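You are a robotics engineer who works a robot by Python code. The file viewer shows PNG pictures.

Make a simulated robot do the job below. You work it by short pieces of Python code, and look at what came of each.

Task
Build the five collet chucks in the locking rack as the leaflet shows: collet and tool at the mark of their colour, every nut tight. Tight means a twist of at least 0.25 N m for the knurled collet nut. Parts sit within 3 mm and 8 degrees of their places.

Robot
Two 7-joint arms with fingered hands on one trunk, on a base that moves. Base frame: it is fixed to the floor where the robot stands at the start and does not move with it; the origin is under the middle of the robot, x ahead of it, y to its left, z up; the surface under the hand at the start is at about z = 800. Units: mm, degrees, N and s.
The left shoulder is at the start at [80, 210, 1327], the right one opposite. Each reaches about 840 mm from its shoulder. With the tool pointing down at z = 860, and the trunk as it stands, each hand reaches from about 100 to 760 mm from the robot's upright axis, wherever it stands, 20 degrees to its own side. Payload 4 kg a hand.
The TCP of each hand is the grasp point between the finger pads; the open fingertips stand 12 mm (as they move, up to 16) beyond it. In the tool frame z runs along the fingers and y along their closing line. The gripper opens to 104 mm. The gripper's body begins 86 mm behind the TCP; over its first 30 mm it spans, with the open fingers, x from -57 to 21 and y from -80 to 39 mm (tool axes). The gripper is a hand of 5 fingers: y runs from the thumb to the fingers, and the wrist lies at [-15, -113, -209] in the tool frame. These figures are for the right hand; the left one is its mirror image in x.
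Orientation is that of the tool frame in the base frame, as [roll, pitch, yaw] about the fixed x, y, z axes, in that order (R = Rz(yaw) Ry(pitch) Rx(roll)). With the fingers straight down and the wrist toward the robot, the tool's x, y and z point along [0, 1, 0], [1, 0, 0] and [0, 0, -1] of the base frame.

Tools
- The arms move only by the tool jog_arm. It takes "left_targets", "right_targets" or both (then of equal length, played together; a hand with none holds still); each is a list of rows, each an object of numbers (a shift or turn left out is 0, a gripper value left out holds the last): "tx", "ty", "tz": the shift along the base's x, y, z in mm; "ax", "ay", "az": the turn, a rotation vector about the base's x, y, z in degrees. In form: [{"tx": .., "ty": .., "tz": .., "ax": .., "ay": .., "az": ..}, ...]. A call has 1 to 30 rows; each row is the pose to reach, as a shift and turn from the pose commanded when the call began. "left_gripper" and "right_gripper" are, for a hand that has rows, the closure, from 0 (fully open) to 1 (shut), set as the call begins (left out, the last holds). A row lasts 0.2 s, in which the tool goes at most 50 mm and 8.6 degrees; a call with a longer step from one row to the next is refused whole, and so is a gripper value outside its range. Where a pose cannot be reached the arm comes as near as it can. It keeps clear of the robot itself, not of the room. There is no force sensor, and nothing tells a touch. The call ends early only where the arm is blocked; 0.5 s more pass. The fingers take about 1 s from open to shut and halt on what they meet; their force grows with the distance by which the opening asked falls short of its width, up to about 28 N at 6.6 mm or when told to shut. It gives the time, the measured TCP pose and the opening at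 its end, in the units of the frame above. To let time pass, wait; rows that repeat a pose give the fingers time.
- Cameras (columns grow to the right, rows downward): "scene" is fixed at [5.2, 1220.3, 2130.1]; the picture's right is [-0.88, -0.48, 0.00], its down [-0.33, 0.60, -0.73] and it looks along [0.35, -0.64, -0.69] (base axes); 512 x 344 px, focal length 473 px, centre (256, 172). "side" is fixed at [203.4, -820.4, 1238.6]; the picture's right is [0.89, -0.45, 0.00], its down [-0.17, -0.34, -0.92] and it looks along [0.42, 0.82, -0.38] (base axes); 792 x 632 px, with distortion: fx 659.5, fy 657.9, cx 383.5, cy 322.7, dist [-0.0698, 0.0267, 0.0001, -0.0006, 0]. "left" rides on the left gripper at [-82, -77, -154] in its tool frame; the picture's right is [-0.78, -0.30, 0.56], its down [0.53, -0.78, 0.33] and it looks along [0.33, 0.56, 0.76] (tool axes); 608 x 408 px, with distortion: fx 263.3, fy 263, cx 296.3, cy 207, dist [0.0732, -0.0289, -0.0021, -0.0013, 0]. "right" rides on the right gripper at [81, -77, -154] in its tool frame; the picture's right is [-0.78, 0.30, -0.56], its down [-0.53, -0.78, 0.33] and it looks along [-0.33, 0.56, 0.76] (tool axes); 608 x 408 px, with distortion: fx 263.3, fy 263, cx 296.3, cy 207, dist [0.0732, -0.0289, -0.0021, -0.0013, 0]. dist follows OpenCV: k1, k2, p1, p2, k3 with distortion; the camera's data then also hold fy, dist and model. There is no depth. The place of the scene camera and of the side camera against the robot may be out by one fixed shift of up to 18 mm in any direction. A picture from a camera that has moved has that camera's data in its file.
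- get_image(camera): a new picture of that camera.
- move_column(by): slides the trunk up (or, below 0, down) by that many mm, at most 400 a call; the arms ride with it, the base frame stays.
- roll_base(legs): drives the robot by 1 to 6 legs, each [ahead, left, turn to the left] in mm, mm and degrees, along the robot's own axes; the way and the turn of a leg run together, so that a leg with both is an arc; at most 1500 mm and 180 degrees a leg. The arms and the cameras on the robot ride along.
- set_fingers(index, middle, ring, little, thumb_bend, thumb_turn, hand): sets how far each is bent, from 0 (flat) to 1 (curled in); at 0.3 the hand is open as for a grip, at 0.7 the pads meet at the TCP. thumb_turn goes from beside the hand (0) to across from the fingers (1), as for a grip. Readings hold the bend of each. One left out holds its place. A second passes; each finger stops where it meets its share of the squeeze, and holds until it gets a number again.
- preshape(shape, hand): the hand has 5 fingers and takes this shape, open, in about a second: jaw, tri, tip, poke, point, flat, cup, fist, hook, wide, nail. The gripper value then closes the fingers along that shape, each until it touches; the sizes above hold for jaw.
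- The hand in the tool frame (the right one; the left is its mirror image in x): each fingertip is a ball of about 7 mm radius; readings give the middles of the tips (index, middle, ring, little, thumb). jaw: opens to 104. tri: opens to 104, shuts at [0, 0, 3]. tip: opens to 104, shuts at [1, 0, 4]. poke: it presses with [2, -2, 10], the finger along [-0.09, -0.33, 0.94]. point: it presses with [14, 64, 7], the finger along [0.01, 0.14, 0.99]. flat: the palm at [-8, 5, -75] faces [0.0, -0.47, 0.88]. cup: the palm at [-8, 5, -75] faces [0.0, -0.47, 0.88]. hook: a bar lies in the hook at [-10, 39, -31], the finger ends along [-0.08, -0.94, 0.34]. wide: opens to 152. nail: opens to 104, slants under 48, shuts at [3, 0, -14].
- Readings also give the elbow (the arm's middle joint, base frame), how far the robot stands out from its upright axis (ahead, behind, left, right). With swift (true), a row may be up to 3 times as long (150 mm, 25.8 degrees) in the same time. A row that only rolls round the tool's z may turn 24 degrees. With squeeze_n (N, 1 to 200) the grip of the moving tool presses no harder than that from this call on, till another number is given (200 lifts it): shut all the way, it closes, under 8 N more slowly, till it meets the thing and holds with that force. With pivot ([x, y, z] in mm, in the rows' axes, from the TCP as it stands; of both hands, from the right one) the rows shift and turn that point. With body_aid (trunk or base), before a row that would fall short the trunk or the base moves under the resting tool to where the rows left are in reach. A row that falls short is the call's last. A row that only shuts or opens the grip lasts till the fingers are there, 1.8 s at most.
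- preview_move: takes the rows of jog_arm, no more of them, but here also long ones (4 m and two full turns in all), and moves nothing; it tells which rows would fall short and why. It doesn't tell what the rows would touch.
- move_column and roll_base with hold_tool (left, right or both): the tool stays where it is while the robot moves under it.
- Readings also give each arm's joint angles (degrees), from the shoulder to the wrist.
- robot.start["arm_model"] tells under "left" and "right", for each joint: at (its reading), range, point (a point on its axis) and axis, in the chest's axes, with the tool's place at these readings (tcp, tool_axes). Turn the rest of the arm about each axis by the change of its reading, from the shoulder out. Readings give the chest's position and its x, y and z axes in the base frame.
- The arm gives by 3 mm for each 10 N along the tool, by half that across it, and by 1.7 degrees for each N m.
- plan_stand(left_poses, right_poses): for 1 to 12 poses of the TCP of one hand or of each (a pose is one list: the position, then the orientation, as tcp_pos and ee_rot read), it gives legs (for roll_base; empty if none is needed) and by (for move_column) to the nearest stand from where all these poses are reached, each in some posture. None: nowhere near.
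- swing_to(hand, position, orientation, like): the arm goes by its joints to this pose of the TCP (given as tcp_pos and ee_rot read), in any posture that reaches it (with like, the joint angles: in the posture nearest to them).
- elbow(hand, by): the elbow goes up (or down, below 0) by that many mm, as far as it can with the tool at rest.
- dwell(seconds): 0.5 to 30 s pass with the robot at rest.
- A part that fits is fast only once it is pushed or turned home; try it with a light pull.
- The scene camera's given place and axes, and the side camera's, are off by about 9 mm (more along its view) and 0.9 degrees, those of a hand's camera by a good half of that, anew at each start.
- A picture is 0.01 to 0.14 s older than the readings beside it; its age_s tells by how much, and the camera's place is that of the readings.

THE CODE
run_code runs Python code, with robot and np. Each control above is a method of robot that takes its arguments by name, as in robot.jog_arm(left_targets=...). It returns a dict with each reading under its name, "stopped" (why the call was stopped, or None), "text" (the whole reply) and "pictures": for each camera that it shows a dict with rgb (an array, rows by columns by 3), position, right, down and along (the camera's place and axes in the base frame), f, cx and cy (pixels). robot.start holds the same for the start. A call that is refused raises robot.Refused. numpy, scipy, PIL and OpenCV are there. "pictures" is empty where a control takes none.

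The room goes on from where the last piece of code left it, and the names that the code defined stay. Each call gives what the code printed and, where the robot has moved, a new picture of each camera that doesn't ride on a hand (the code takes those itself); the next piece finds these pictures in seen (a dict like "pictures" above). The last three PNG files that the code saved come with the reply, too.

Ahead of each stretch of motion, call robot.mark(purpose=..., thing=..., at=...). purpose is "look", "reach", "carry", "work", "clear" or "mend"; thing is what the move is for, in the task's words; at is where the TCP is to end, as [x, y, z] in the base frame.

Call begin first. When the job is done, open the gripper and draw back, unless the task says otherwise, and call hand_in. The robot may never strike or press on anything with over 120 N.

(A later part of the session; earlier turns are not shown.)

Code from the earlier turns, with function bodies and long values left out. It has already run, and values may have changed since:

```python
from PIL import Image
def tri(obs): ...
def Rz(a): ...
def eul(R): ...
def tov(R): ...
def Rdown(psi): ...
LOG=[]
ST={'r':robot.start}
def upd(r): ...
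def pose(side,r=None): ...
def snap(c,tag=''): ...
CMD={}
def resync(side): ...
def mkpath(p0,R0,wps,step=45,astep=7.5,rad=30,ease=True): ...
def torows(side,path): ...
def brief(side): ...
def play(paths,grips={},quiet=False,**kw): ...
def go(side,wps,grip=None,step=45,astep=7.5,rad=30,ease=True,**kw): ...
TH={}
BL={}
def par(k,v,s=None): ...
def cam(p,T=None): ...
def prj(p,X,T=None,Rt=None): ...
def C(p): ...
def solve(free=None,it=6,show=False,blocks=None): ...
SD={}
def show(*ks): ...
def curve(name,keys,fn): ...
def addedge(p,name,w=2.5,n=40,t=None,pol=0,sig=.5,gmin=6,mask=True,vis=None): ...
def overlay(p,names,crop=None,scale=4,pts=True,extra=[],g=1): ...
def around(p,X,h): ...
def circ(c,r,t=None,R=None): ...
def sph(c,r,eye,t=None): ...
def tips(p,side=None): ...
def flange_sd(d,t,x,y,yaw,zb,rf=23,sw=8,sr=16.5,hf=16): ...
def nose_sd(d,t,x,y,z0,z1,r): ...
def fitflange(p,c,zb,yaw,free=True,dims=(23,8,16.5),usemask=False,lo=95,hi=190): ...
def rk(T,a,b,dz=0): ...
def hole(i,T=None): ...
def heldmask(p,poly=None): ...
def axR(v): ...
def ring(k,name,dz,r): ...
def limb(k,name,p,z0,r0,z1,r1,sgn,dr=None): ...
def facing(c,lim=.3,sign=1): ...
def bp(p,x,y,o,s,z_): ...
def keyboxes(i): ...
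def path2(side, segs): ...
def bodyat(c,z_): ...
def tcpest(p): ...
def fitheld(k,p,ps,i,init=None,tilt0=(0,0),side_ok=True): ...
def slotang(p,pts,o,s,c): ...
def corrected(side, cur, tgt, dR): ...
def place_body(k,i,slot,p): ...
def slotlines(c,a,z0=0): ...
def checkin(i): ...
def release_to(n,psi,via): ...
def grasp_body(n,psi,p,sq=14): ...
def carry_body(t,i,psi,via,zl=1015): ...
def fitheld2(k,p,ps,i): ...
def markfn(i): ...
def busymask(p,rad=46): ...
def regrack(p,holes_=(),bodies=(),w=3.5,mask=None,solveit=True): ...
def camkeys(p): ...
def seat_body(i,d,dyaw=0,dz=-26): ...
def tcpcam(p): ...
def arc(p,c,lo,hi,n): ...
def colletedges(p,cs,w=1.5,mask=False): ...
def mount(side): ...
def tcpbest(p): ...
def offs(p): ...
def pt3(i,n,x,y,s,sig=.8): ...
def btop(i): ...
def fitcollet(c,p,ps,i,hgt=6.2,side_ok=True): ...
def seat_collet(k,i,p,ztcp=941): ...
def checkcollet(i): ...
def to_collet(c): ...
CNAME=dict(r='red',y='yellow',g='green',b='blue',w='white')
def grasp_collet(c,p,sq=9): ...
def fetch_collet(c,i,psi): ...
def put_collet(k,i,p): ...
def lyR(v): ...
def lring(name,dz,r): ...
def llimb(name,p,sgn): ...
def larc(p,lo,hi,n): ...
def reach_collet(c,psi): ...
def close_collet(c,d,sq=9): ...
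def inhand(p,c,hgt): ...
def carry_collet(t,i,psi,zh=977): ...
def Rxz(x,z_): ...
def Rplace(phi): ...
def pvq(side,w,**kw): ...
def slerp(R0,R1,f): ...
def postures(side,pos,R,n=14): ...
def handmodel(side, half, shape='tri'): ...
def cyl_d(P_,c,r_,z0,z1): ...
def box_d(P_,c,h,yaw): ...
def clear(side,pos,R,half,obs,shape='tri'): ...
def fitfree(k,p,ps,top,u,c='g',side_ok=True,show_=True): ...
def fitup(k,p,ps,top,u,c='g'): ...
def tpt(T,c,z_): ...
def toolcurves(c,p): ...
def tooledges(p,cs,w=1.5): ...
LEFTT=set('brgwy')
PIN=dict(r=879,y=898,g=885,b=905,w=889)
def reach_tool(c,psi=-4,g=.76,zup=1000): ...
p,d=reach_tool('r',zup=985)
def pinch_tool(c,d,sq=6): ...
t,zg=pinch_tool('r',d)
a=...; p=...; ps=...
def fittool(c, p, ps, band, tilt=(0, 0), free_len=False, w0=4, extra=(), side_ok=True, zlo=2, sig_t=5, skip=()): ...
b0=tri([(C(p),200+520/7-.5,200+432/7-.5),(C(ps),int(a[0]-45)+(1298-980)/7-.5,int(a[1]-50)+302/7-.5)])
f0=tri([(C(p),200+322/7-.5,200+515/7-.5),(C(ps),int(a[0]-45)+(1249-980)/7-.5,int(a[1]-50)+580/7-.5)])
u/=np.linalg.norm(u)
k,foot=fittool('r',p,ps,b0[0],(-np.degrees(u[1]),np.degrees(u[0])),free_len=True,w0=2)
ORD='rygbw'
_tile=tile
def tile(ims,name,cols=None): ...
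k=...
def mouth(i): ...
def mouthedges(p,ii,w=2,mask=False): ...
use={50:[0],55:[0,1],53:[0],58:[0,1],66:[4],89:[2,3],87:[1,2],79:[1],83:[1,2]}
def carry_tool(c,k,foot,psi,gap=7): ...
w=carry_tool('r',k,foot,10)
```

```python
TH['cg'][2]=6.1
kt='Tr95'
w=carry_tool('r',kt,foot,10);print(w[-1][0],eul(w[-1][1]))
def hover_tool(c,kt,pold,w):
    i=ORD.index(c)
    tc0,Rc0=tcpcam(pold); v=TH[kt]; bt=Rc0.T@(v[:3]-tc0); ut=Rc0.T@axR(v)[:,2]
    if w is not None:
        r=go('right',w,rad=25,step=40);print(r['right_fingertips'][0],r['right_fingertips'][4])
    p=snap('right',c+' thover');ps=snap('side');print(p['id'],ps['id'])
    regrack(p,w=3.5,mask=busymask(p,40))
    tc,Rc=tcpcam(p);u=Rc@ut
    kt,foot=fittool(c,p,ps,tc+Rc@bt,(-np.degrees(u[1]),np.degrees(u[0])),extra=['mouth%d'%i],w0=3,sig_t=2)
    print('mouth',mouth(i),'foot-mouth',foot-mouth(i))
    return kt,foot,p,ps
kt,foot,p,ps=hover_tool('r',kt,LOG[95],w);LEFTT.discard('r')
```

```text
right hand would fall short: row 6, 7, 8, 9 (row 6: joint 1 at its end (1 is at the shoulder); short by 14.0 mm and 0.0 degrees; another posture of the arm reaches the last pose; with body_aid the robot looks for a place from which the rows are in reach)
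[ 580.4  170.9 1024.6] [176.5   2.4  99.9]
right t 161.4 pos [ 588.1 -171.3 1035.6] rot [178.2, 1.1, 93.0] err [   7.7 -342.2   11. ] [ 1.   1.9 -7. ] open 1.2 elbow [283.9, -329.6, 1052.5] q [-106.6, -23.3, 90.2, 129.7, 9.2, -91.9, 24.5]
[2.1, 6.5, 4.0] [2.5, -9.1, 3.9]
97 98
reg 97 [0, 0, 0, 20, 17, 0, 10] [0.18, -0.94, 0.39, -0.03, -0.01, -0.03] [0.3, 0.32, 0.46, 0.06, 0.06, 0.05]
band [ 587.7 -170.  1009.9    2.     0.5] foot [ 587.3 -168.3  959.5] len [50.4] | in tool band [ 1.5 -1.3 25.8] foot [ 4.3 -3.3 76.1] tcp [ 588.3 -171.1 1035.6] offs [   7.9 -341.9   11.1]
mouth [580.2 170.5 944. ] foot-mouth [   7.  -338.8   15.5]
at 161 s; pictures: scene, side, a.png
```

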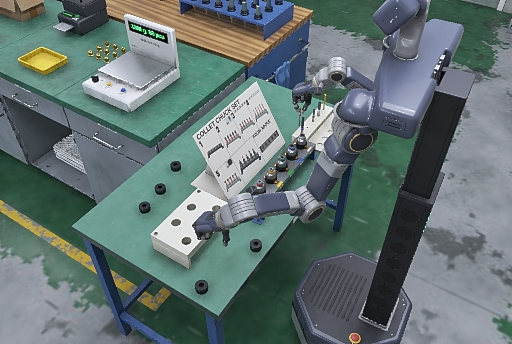

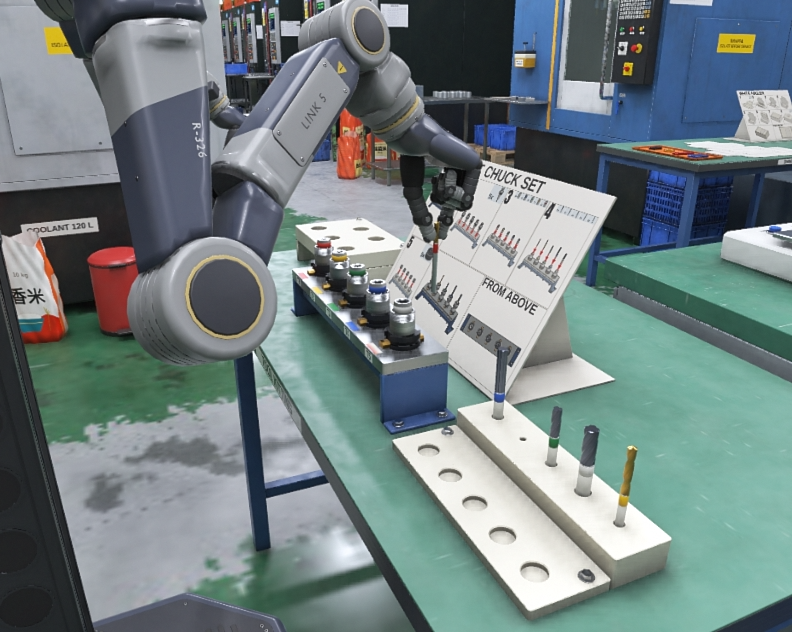

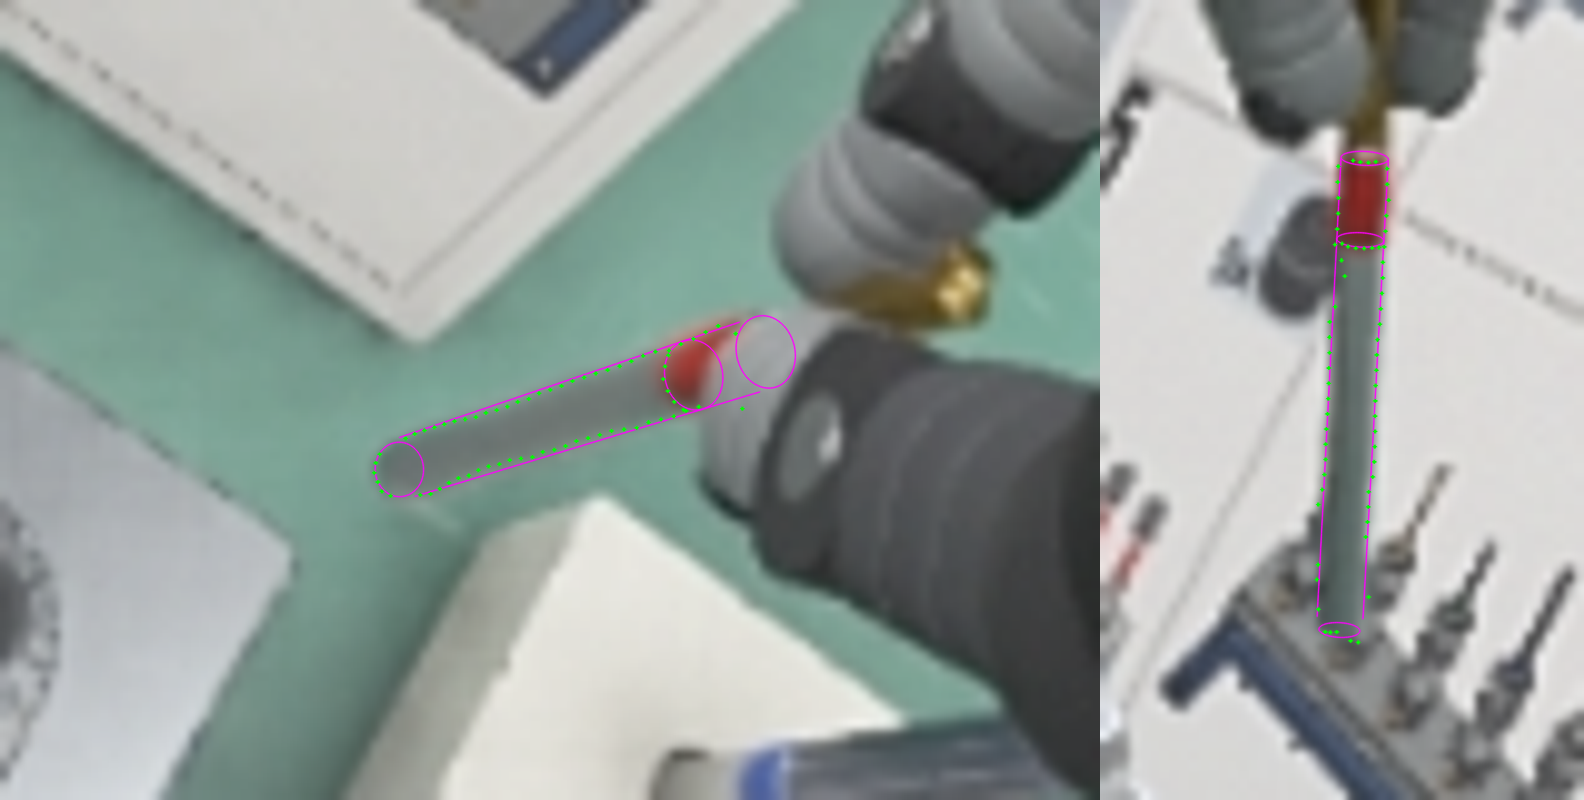

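```python
print(robot.preview_move(right_targets=[dict(tx=0,ty=0,tz=0)])['text'])
print(tips(p)[[0,4]])
resync('right');CMD['right']=(CMD['right'][0]-[-.3,0,1.8],CMD['right'][1])
dR=Rz(10-3)@axR(TH[kt]).T
e2,R2=corrected('right',foot,mouth(0)+[0,0,7],dR);print(e2,eul(R2))
e,R=CMD['right']
for name,w in [('direct',[([e2[0],e2[1]-12,e2[2]+9],R2),(e2,R2)]),('fwd',[([630,-130,e[2]],R),([620,60,e[2]],R2),([e2[0],e2[1],e2[2]+9],R2),(e2,R2)]),('fwd2',[([660,-170,e[2]],R),([640,60,e[2]],R2),([e2[0],e2[1],e2[2]+9],R2),(e2,R2)])]:
    print(name,pvq('right',w+[(e2-[0,0,45],R2)]))
```

```text
every row is in reach
right fingertips at the last pose, as now bent (base frame): [[595.0, -169.0, 1032.0], [584.0, -179.0, 1095.0], [583.0, -195.0, 1101.0], [582.0, -207.0, 1106.0], [579.0, -170.0, 1032.0]]
[[ 594.6 -168.9 1031.8]
 [ 579.  -169.4 1031.4]]
[ 580.7  170.1 1025.4] [177.8   3.1 100. ]
direct right hand would fall short: row 1, 2 (row 1: joint 1 at its end (1 is at the shoulder); short by 22.0 mm and 0.0 degrees; another posture of the arm reaches the last pose; with body_aid the robot looks for a place from which the rows are in reach)
fwd right hand would fall short: row 1, 2, 3, 4, 5, 6, 7, 8, 9, 10, 11 (row 1: joint 1 at its end (1 is at the shoulder); short by 22.0 mm and 0.0 degrees; another posture of the arm reaches the last pose; with body_aid the robot looks for a place from which the r
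fwd2 right hand would fall short: row 1, 2, 3, 4, 5, 6, 7 (row 1: joint 1 at its end (1 is at the shoulder); short by 22.0 mm and 0.0 degrees; another posture of the arm reaches the last pose; with body_aid the robot looks for a place from which the rows are in rea
at 161 s; pictures: scene, side
```

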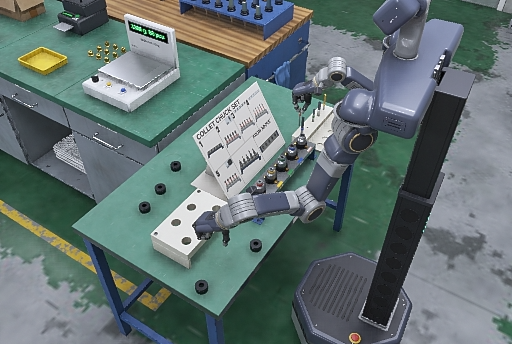

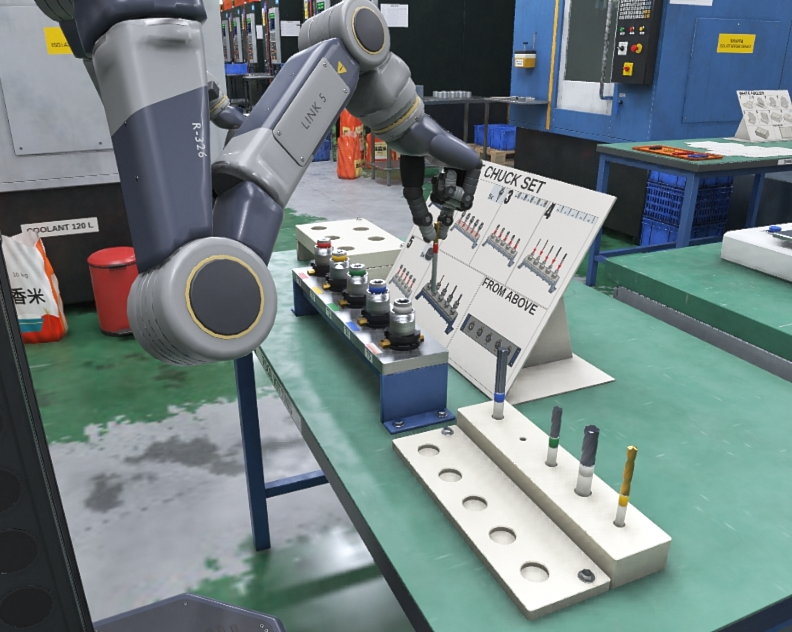

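```python
for xb in (560,540,520,500):
    for yb in (-175,-150):
        w=[([xb,yb,e[2]],R),([xb,-60,e[2]],slerp(R,R2,.5)),([e2[0]-5,e2[1]-20,e2[2]+9],R2),(e2,R2)]
        print(xb,yb,pvq('right',w+[(e2-[0,0,45],R2)])[:150])
```

```text
560 -175 every row is in reach
560 -150 every row is in reach
540 -175 every row is in reach
540 -150 every row is in reach
520 -175 every row is in reach
520 -150 every row is in reach
500 -175 every row is in reach
500 -150 every row is in reach
at 161 s; pictures: scene, side
```

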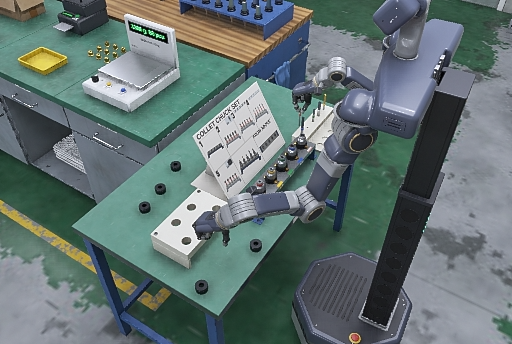

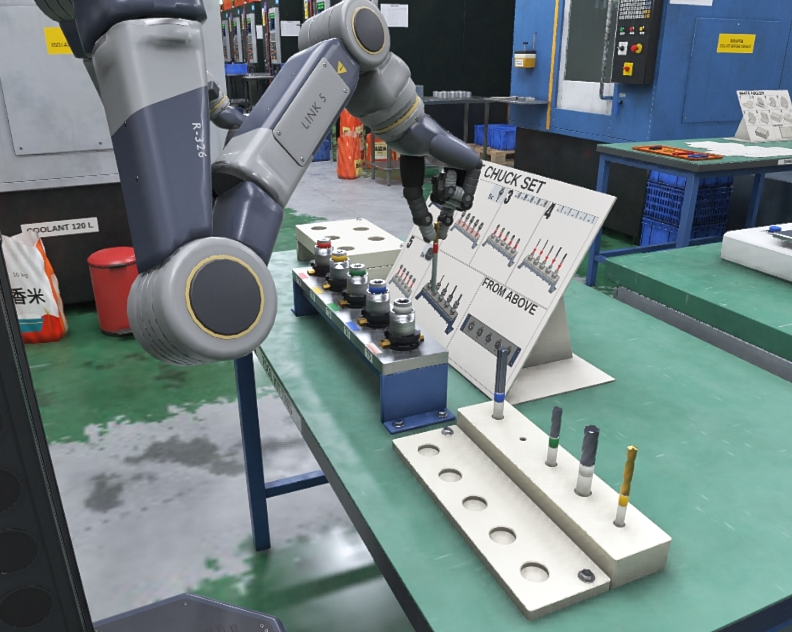

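```python
class Short(Exception): pass
def play(paths,grips={},quiet=False,check=True,**kw):
    n=max(len(p) for p in paths.values())
    paths={s:p+[p[-1]]*(n-len(p)) for s,p in paths.items()}
    for k_ in range(0,n,30):
        a=dict(kw); tg={s+'_targets':torows(s,p[k_:k_+30]) for s,p in paths.items()}
        if check and n>1:
            tx=robot.preview_move(**tg)['text']
            if 'fall short' in tx: raise Short(tx[:400])
        a.update(tg)
        for s in paths:
            if k_==0 and grips.get(s) is not None: a[s+'_gripper']=float(grips[s])
        r=upd(robot.jog_arm(**a))
        for s,p in paths.items(): CMD[s]=p[k_:k_+30][-1]
        if r.get('stopped') or any(np.linalg.norm(pose(s)[0]-CMD[s][0])>16 for s in paths):
            print(r['text'][:700])
            for s in paths: resync(s)
            raise Short('fell short')
    if not quiet:
        for s in paths: brief(s)
    return r
w=[([538,-150,e[2]],R),([540,-60,e[2]],slerp(R,R2,.5)),([e2[0]-2,e2[1]-15,e2[2]+9],R2),(e2+[.5,-.8,-1.8],R2)]
kt,foot,p,ps=hover_tool('r',kt,p,w)
```

```text
right t 164.1 pos [ 581.5  170.1 1021.7] rot [177.7, 3.4, 100.0] err [ 0.3  0.8 -1.9] [-0.3 -0.1  0. ] open 1.8 elbow [265.4, -32.7, 1081.8] q [-86.2, 38.9, 37.2, 85.2, -48.3, -83.4, 29.0]
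[2.1, 6.5, 4.0] [1.3, -9.5, 2.9]
99 100
reg 99 [20, 6, 16, 0, 17, 10, 0] [-0.3, -1.13, -0.21, -0.04, 0.01, -0.01] [0.31, 0.31, 0.47, 0.05, 0.06, 0.04]
band [580.3 169.  997.6  -1.    1.4] foot [579.1 168.2 947.2] len [50.4] | in tool band [ 1.3 -2.2 25.2] foot [ 3.8 -5.5 75.4] tcp [ 581.5  169.7 1022.4] offs [ 0.3  0.4 -1.2]
mouth [580.2 170.5 944. ] foot-mouth [-1.2 -2.3  3.1]
at 164 s; pictures: scene, side, a.png
```

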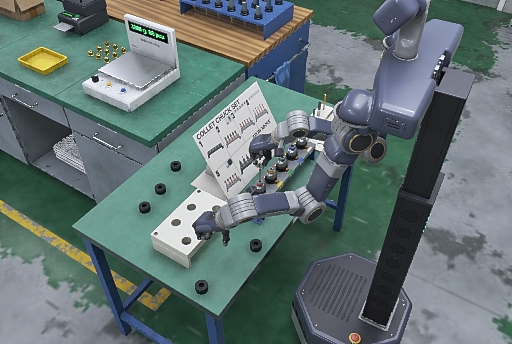

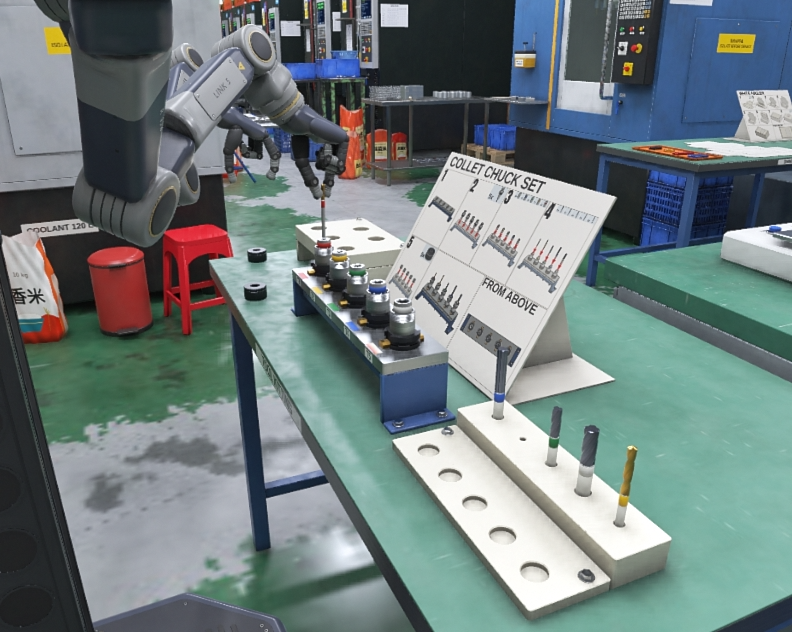

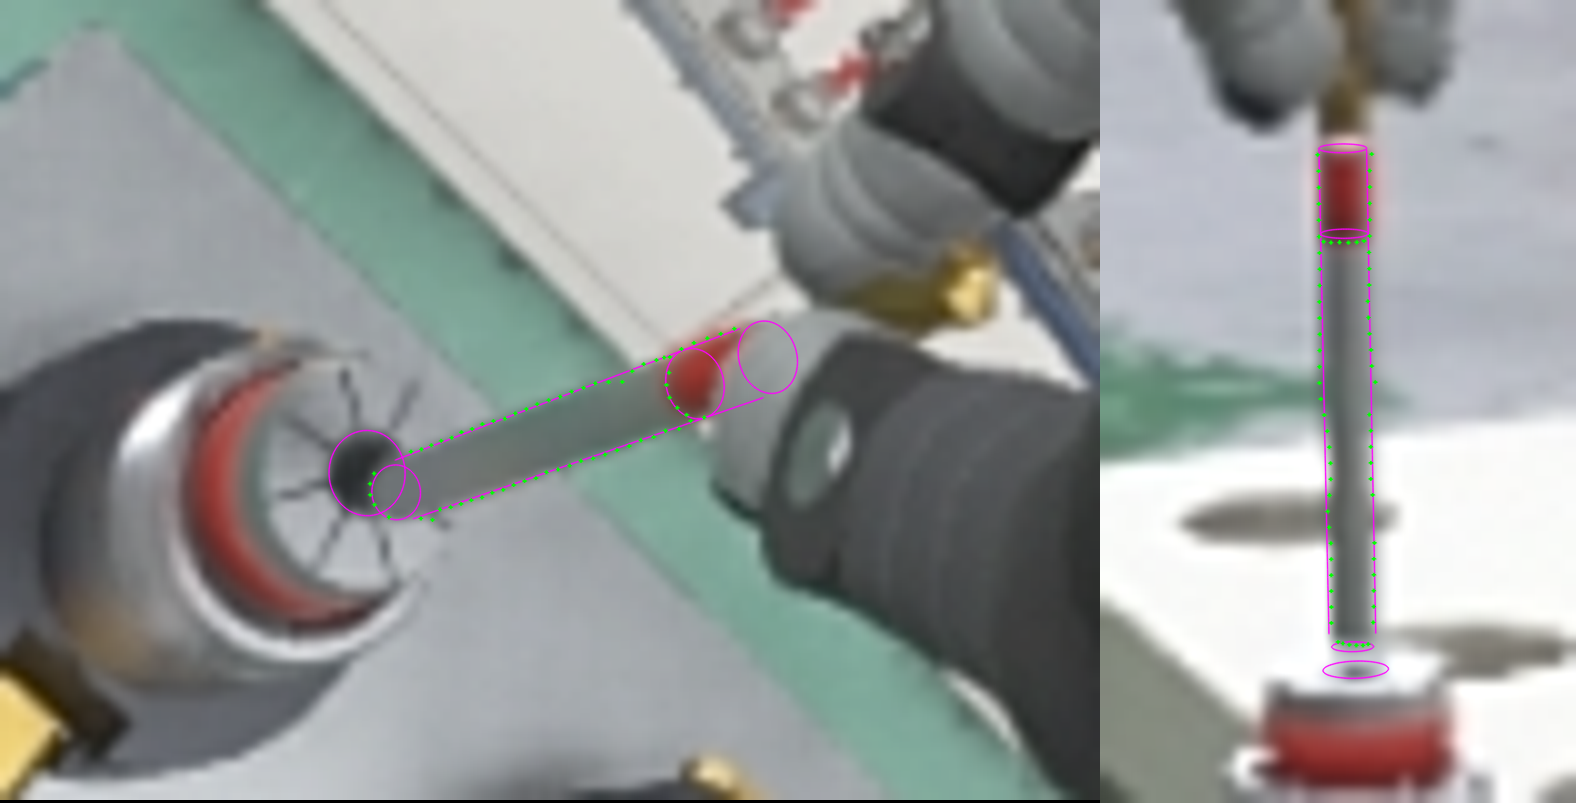

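```python
import inspect
robot.mark(purpose='carry',thing='red tool',at=[582,172,982])
e2,R2=corrected('right',foot,mouth(0)+[0,0,2.2],axR(TH[kt]).T)
print(e2,eul(R2))
r=play({'right':[(e2,R2)]*2})
kt,foot,p,ps=hover_tool('r',kt,p,None)
```

```text
[ 580.5  170.3 1022.7] [176.2   2.4  99.9]
right t 164.9 pos [ 580.2  170.7 1022.4] rot [176.3, 2.5, 100.0] err [-0.3  0.4 -0.3] [-0.1  0.1  0.1] open 1.8 elbow [262.0, -39.7, 1077.1] q [-87.0, 37.4, 37.1, 86.5, -48.0, -82.2, 30.2]
101 102
reg 101 [20, 6, 13, 0, 17, 10, 0] [0.54, -1.51, -0.26, -0.05, -0.01, 0.01] [0.31, 0.31, 0.46, 0.05, 0.06, 0.04]
band [579.7 169.8 997.5   0.3   0.3] foot [579.4 170.1 947. ] len [50.4] | in tool band [ 1.3 -2.1 25.5] foot [ 3.9 -5.6 75.7] tcp [ 580.2  170.1 1022.8] offs [-0.3 -0.2  0.1]
mouth [580.2 170.5 944. ] foot-mouth [-0.9 -0.3  3. ]
at 165 s; pictures: scene, side, a.png
```

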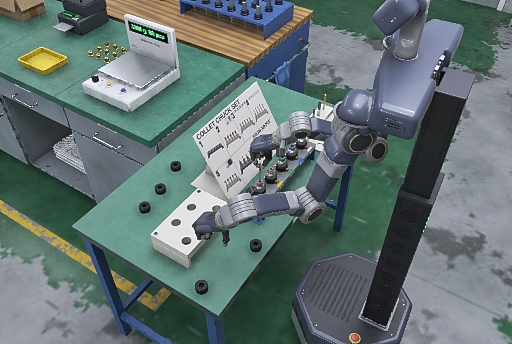

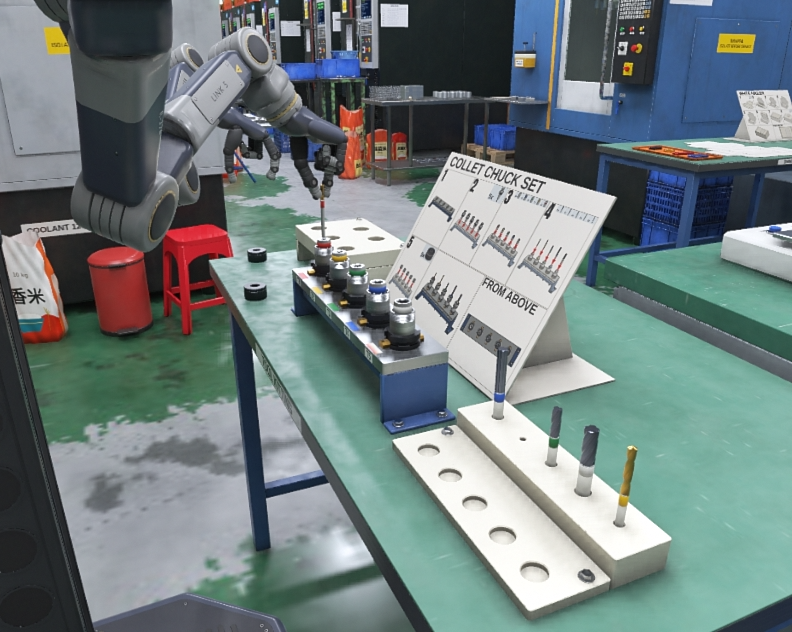

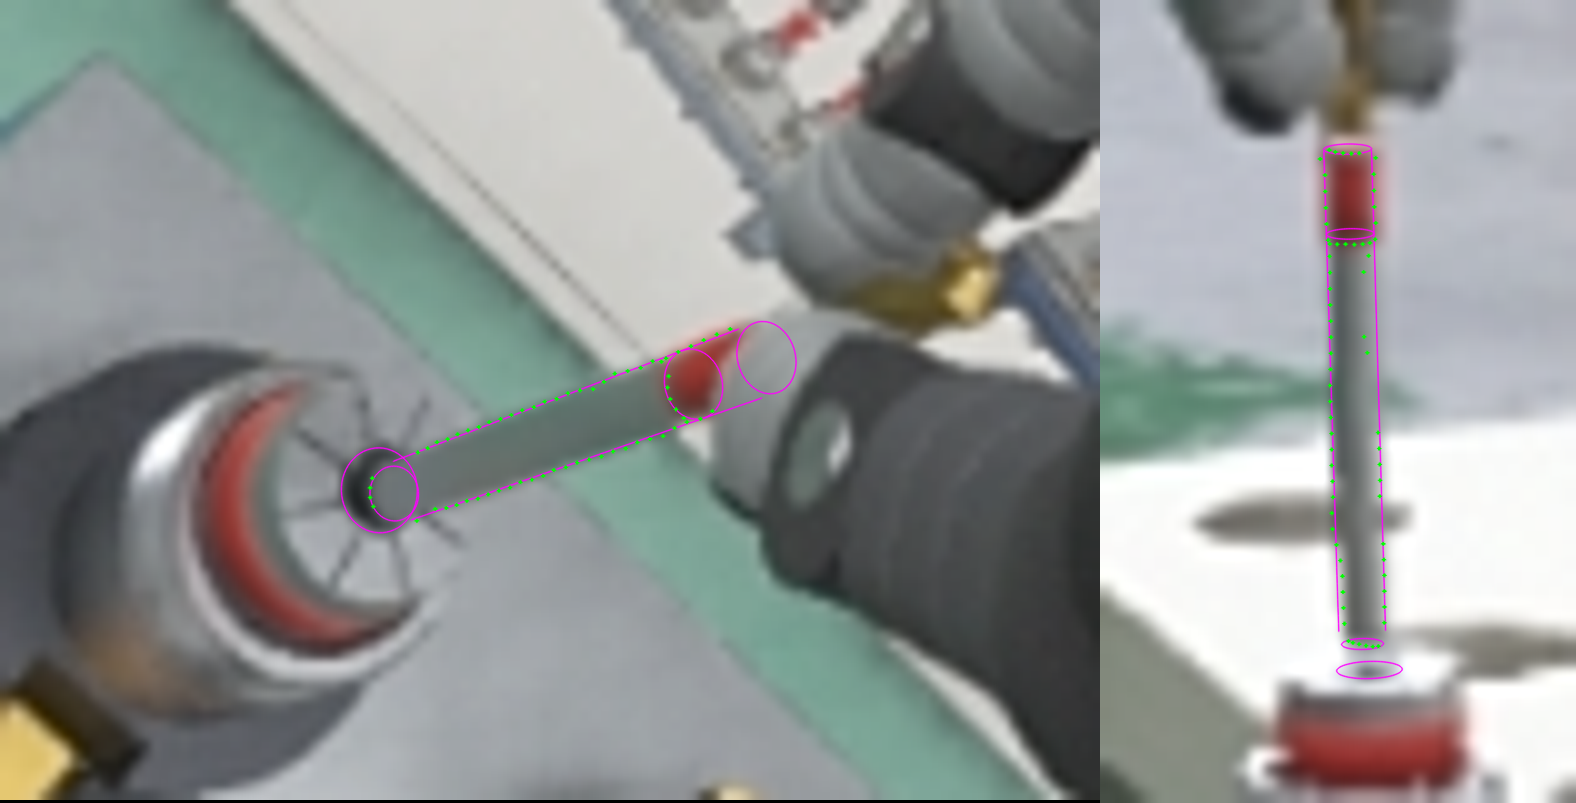

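```python
e,R=CMD['right']
e1=e+[0.9,0.3,-0.5]
pa=[(e1,R),(e1-[0,0,2],R),(e1-[0,0,5],R),(e1-[0,0,8],R),(e1-[0,0,12],R)]
r=play({'right':pa});print(r['right_fingertips'][0],r['right_fingertips'][4])
def look_tool(c,kt,pold):
    i=ORD.index(c)
    tc0,Rc0=tcpcam(pold); v=TH[kt]; bt=Rc0.T@(v[:3]-tc0); ut=Rc0.T@axR(v)[:,2]
    p=snap('right',c+' in');ps=snap('side')
    regrack(p,w=3.5,mask=busymask(p,40))
    tc,Rc=tcpcam(p);u=Rc@ut;b=tc+Rc@bt
    TH['tmp']=np.array([*b,-np.degrees(u[1]),np.degrees(u[0])]);rr=TH['t'+c][4]
    print('band if not slipped',b,'foot',b-50.4*u)
    ex=[circ(b+h*u,rr,np.linspace(0,1,40),axR(TH['tmp'])) for h in(0,10.15)]
    a=prj(ps,mouth(i)+[0,0,25])[0];h=48*660/np.linalg.norm(b-cam(ps)[1])
    tile([overlay(p,['mouth%d'%i],(205,205,335,305),8,g=.8,extra=ex),overlay(ps,['mouth%d'%i],(a[0]-h*.6,a[1]-h,a[0]+h*.6,a[1]+h),400/h,g=.9,extra=ex)],'a.png')
    TH.pop('tmp')
    return p,ps
p2,ps2=look_tool('r',kt,p)
```

```text
right t 166.3 pos [ 579.8  172.1 1011.8] rot [176.5, 2.5, 100.0] err [-1.6  1.5  1.6] [-0.2  0.3  0.1] open 1.0 elbow [261.6, -45.4, 1074.8] q [-87.1, 36.4, 37.2, 85.5, -47.5, -80.9, 31.5]
[2.1, 6.5, 4.0] [1.3, -9.5, 2.9]
reg 103 [20, 0, 11, 0, 16, 10, 0] [0.06, -0.16, -0.53, -0.01, -0.0, -0.0] [0.31, 0.3, 0.47, 0.05, 0.06, 0.04]
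band if not slipped [579.8 170.5 985.4] foot [579.5 170.7 935. ]
at 166 s; pictures: scene, side, a.png
```

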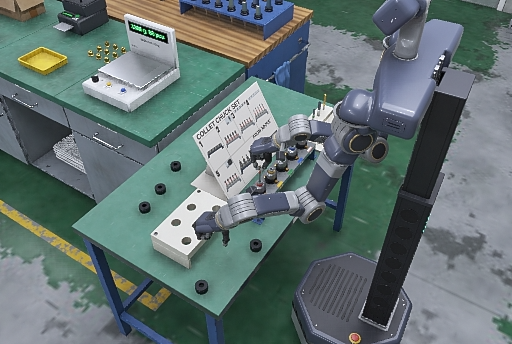

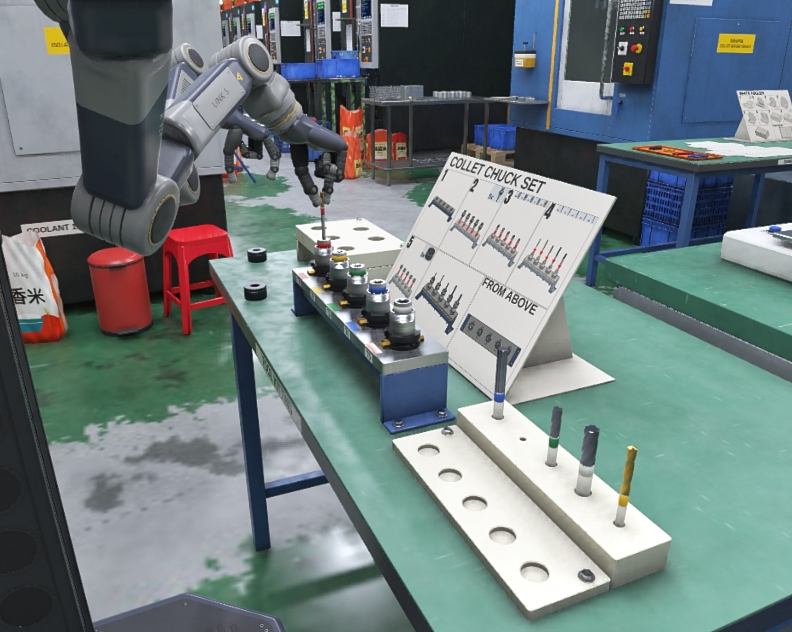

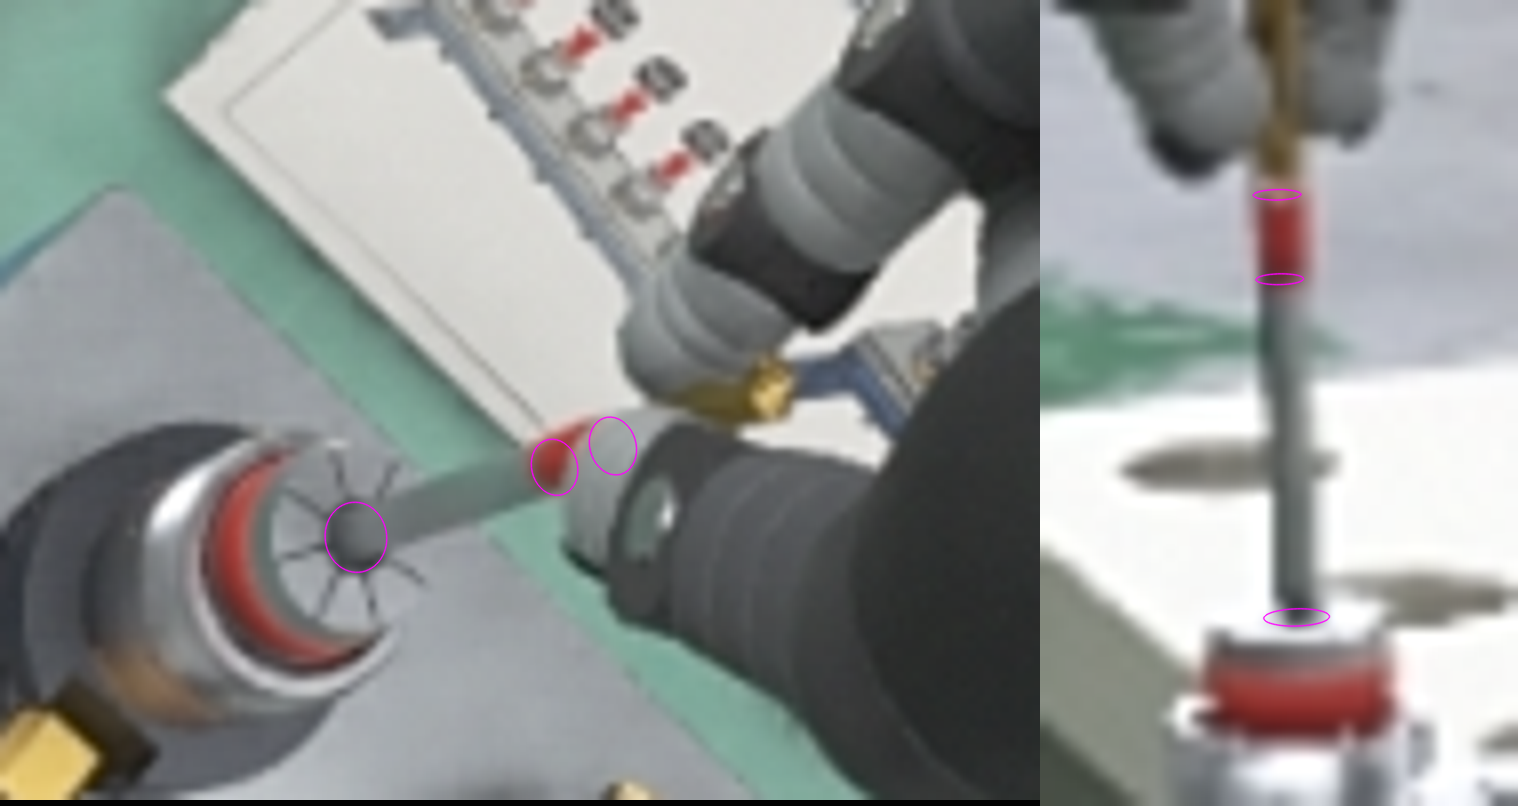

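```python
e,R=CMD['right']
pa=[(e-[0,0,d_],R) for d_ in(6,14,22,28,32,33)]
r=play({'right':pa});print(r['right_fingertips'][0],r['right_fingertips'][4])
p2,ps2=look_tool('r',kt,p)
```

```text
right t 167.7 pos [580.5 172.2 979.9] rot [176.3, 2.5, 100.0] err [-0.9  1.6  2.7] [-0.1  0.1  0.1] open 1.0 elbow [262.2, -60.0, 1065.3] q [-87.2, 33.2, 37.5, 82.9, -46.4, -77.0, 35.1]
[2.1, 6.5, 4.0] [1.3, -9.5, 2.9]
reg 105 [20, 4, 5, 0, 13, 9, 0] [0.31, -0.58, -1.41, 0.0, -0.0, -0.03] [0.28, 0.28, 0.42, 0.05, 0.06, 0.05]
band if not slipped [579.8 170.6 953.8] foot [579.6 170.8 903.4]
at 168 s; pictures: scene, side, a.png
```

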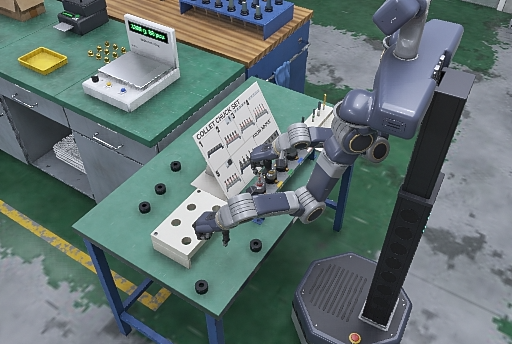

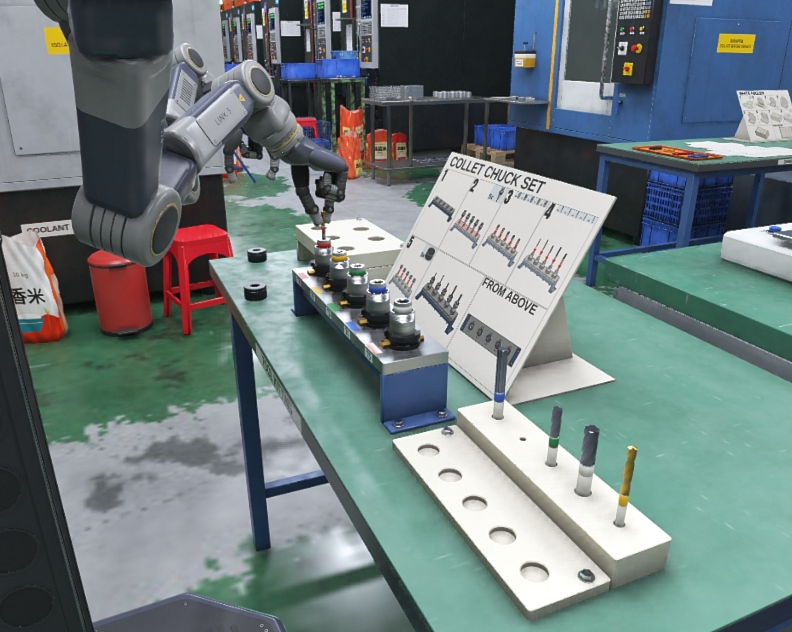

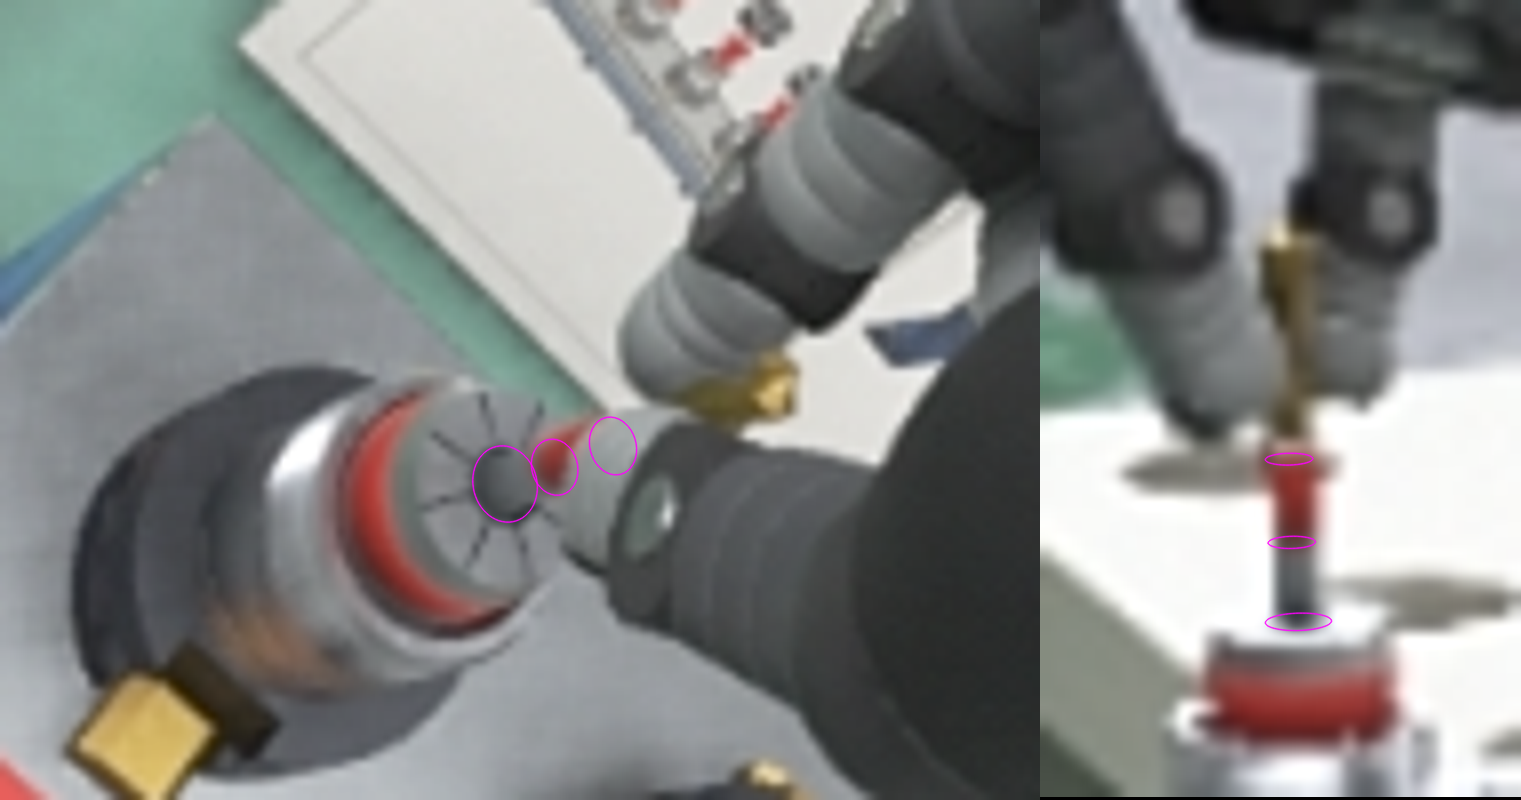

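```python
def release_tool(c,g=.76):
    e,R=CMD['right']
    robot.mark(purpose='clear',thing=CNAME[c]+' tool',at=[float(e[0]),float(e[1]),float(e[2]+50)])
    r=play({'right':[(e+[0,0,.7],R)]*2},{'right':g});print(r['right_fingertips'][0],r['right_fingertips'][4])
    LEFTT.discard(c)
def reach_tool(c,psi=-4,g=.76,zup=1000,dry=False):
    e,R=CMD['right']; R1=Rdown(psi); q=tpt(TH,c,PIN[c]); tg=q-R1@[.2,-.5,3.5]; t=tg-[-1,.5,2]
    robot.mark(purpose='reach',thing=CNAME[c]+' tool',at=[float(x) for x in tg])
    zu=max(zup,e[2]+30)
    w=[([e[0],e[1],zu],None)]
    if e[1]>-100: w+=[([550,-150,zu],slerp(R,R1,.5))]
    if t[1]>-300: w+=[([t[0],t[1],max(zup-20,985)],R1),([t[0],t[1],t[2]+35],R1)]
    else: w+=[([t[0]-25,-290,max(zup-25,985)],R1),([t[0],t[1],970],R1),([t[0],t[1],t[2]+35],R1)]
    pa=mkpath(*CMD['right'],w,rad=25); pa+=mkpath(*pa[-1],[(t,R1)],step=12,ease=False)
    if dry: return pvq('right',w+[(t,R1)])
    r=play({'right':pa},{'right':g});print(r['right_fingertips'])
    p=snap('right',c+' tool open');ps=snap('side')
    cs=[x for x in LEFTT if TH['t'+x][1]>q[1]-10]
    for rep in range(3):
        N=tooledges(p,cs,3 if rep==0 else 1.5); solve(free=['pp%d'%p['id']])
    d=tg-tcpbest(p); print(p['id'],TH['pp%d'%p['id']],SD['pp%d'%p['id']],'cam',tcpcam(p)[0],'to go',d,'in tool',R1.T@d)
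    T=np.array(r['right_fingertips'])@tcpcam(p)[1].T+tcpcam(p)[0];a=prj(ps,q)[0]
    tile([overlay(p,N,(160,160,360,330),5,g=.8,extra=[sph(T[j],7,cam(p)[1]) for j in(0,4)]),overlay(ps,[],(a[0]-45,a[1]-50,a[0]+45,a[1]+56),8,extra=[sph(T[j],7,cam(ps)[1]) for j in(0,4)])],'a.png')
    return p,d
print(reach_tool('y',zup=1025,dry=True))
release_tool('r')
p,d=reach_tool('y',g=.74,zup=1025)
```

```text
every row is in reach
right t 169.3 pos [581.  170.6 979.2] rot [176.3, 2.6, 100.1] err [-0.4  0.   1.3] [-0.2  0.1  0.2] open 22.5 elbow [260.1, -57.6, 1067.0] q [-87.2, 33.1, 37.5, 82.8, -46.4, -77.0, 35.1]
[1.8, 19.9, 4.8] [0.2, -21.0, 3.1]
right t 174.3 pos [ 603.5 -484.   901.4] rot [179.8, 0.2, 85.9] err [ 0.  -0.4  1.9] [-0.2 -0.2 -0.1] open 24.4 elbow [209.8, -373.6, 1079.3] q [-77.6, -35.5, 102.3, 84.6, 49.6, -58.3, -25.3]
[[1.8, 19.9, 4.8], [-8.0, -4.7, -47.7], [-24.4, -7.9, -55.6], [-35.2, -7.4, -62.0], [0.6, -21.7, 2.5]]
107 [ 0.  -0.2  0.7  0.  -0.  -0.1] [0.2 0.2 0.3 0.1 0.1 0.1] cam [ 602.5 -484.5  901.1] to go [-0.3  1.3  0.3] in tool [ 1.2 -0.4 -0.3]
at 174 s; pictures: scene, side, a.png
```

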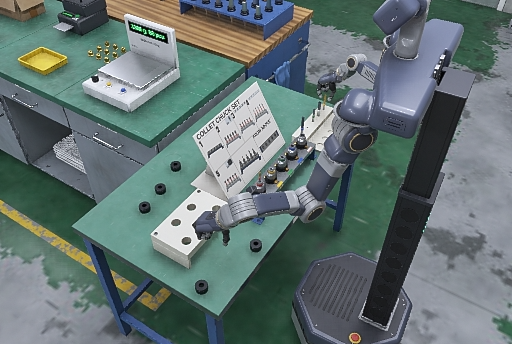

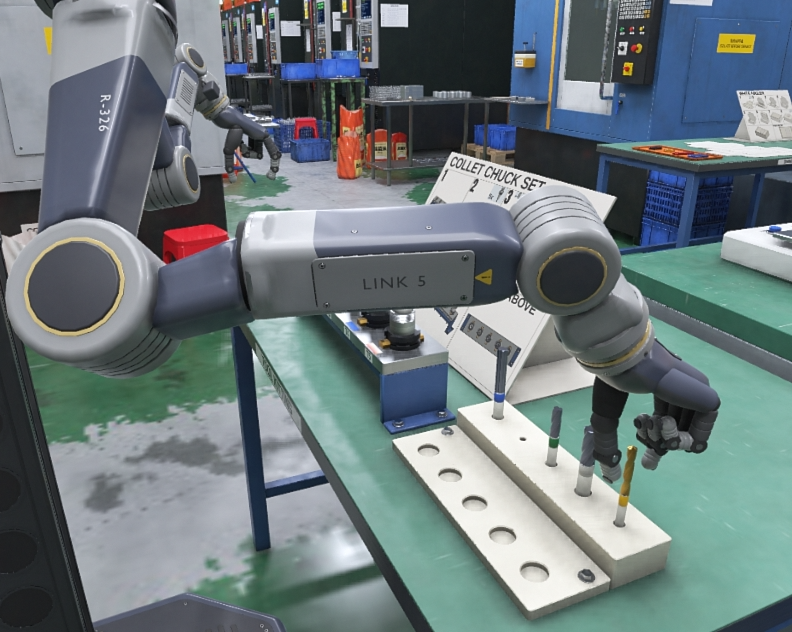

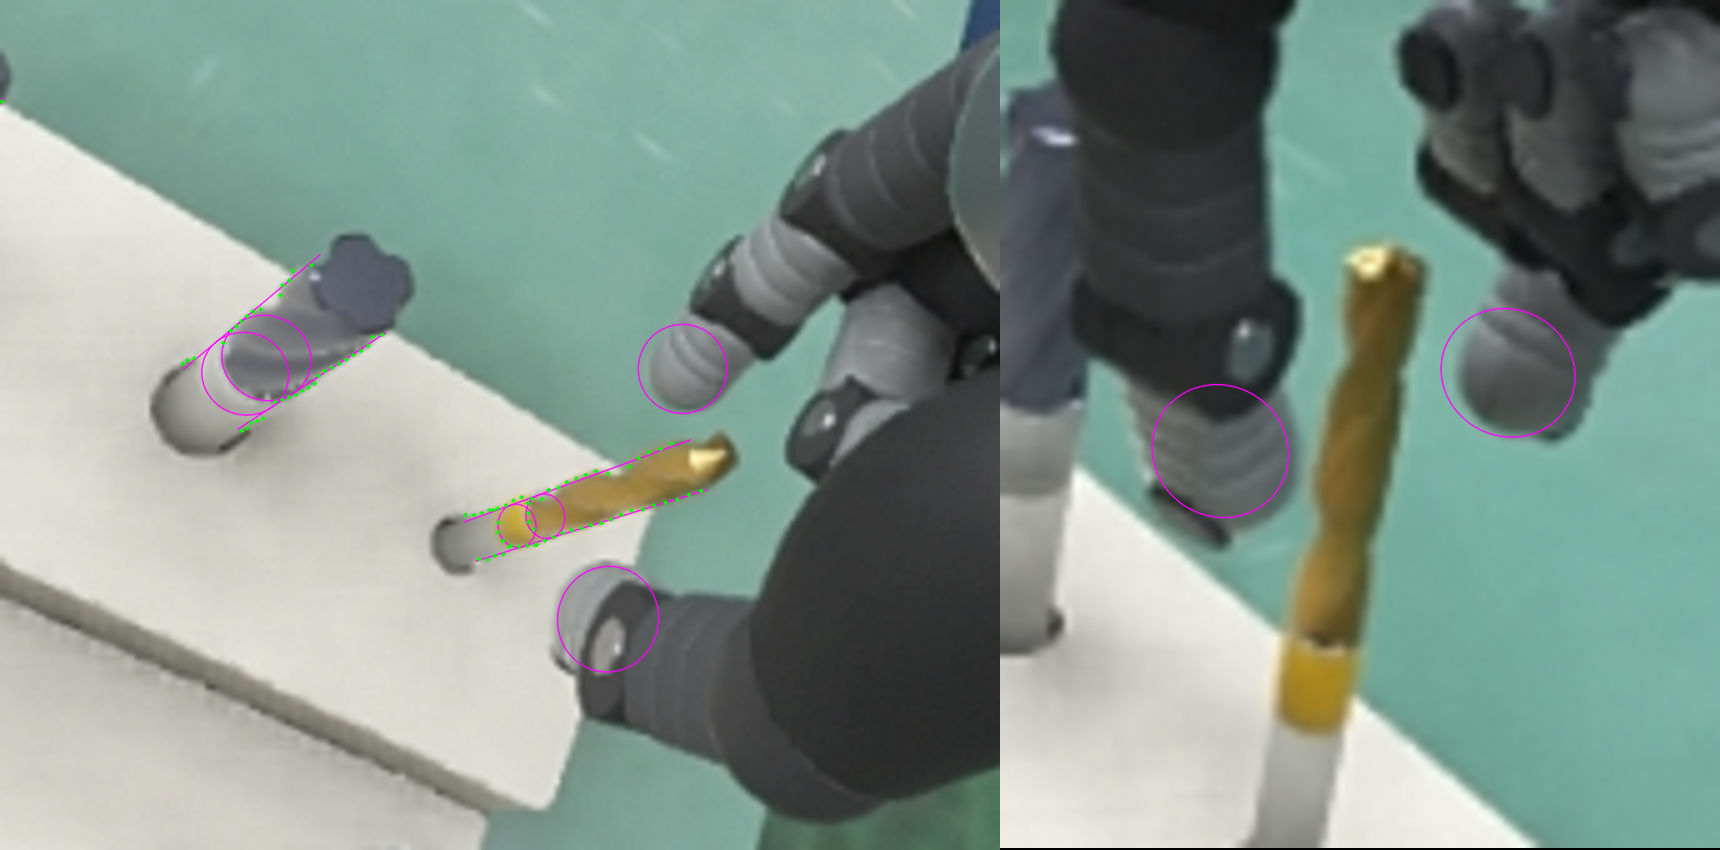

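```python
t,zg=pinch_tool('y',d,sq=6)
```

```text
right t 176.0 pos [ 604.  -482.9  900.4] rot [179.8, 0.2, 85.9] err [ 0.8 -0.6  0.8] [-0.2 -0.2 -0.1] open 2.9 elbow [211.0, -372.0, 1080.8] q [-77.3, -35.3, 102.0, 84.9, 49.3, -58.3, -25.2]
[1.2, 7.2, 4.2] [-0.5, -11.5, 2.4]
at 176 s; pictures: scene, side, b.png
```

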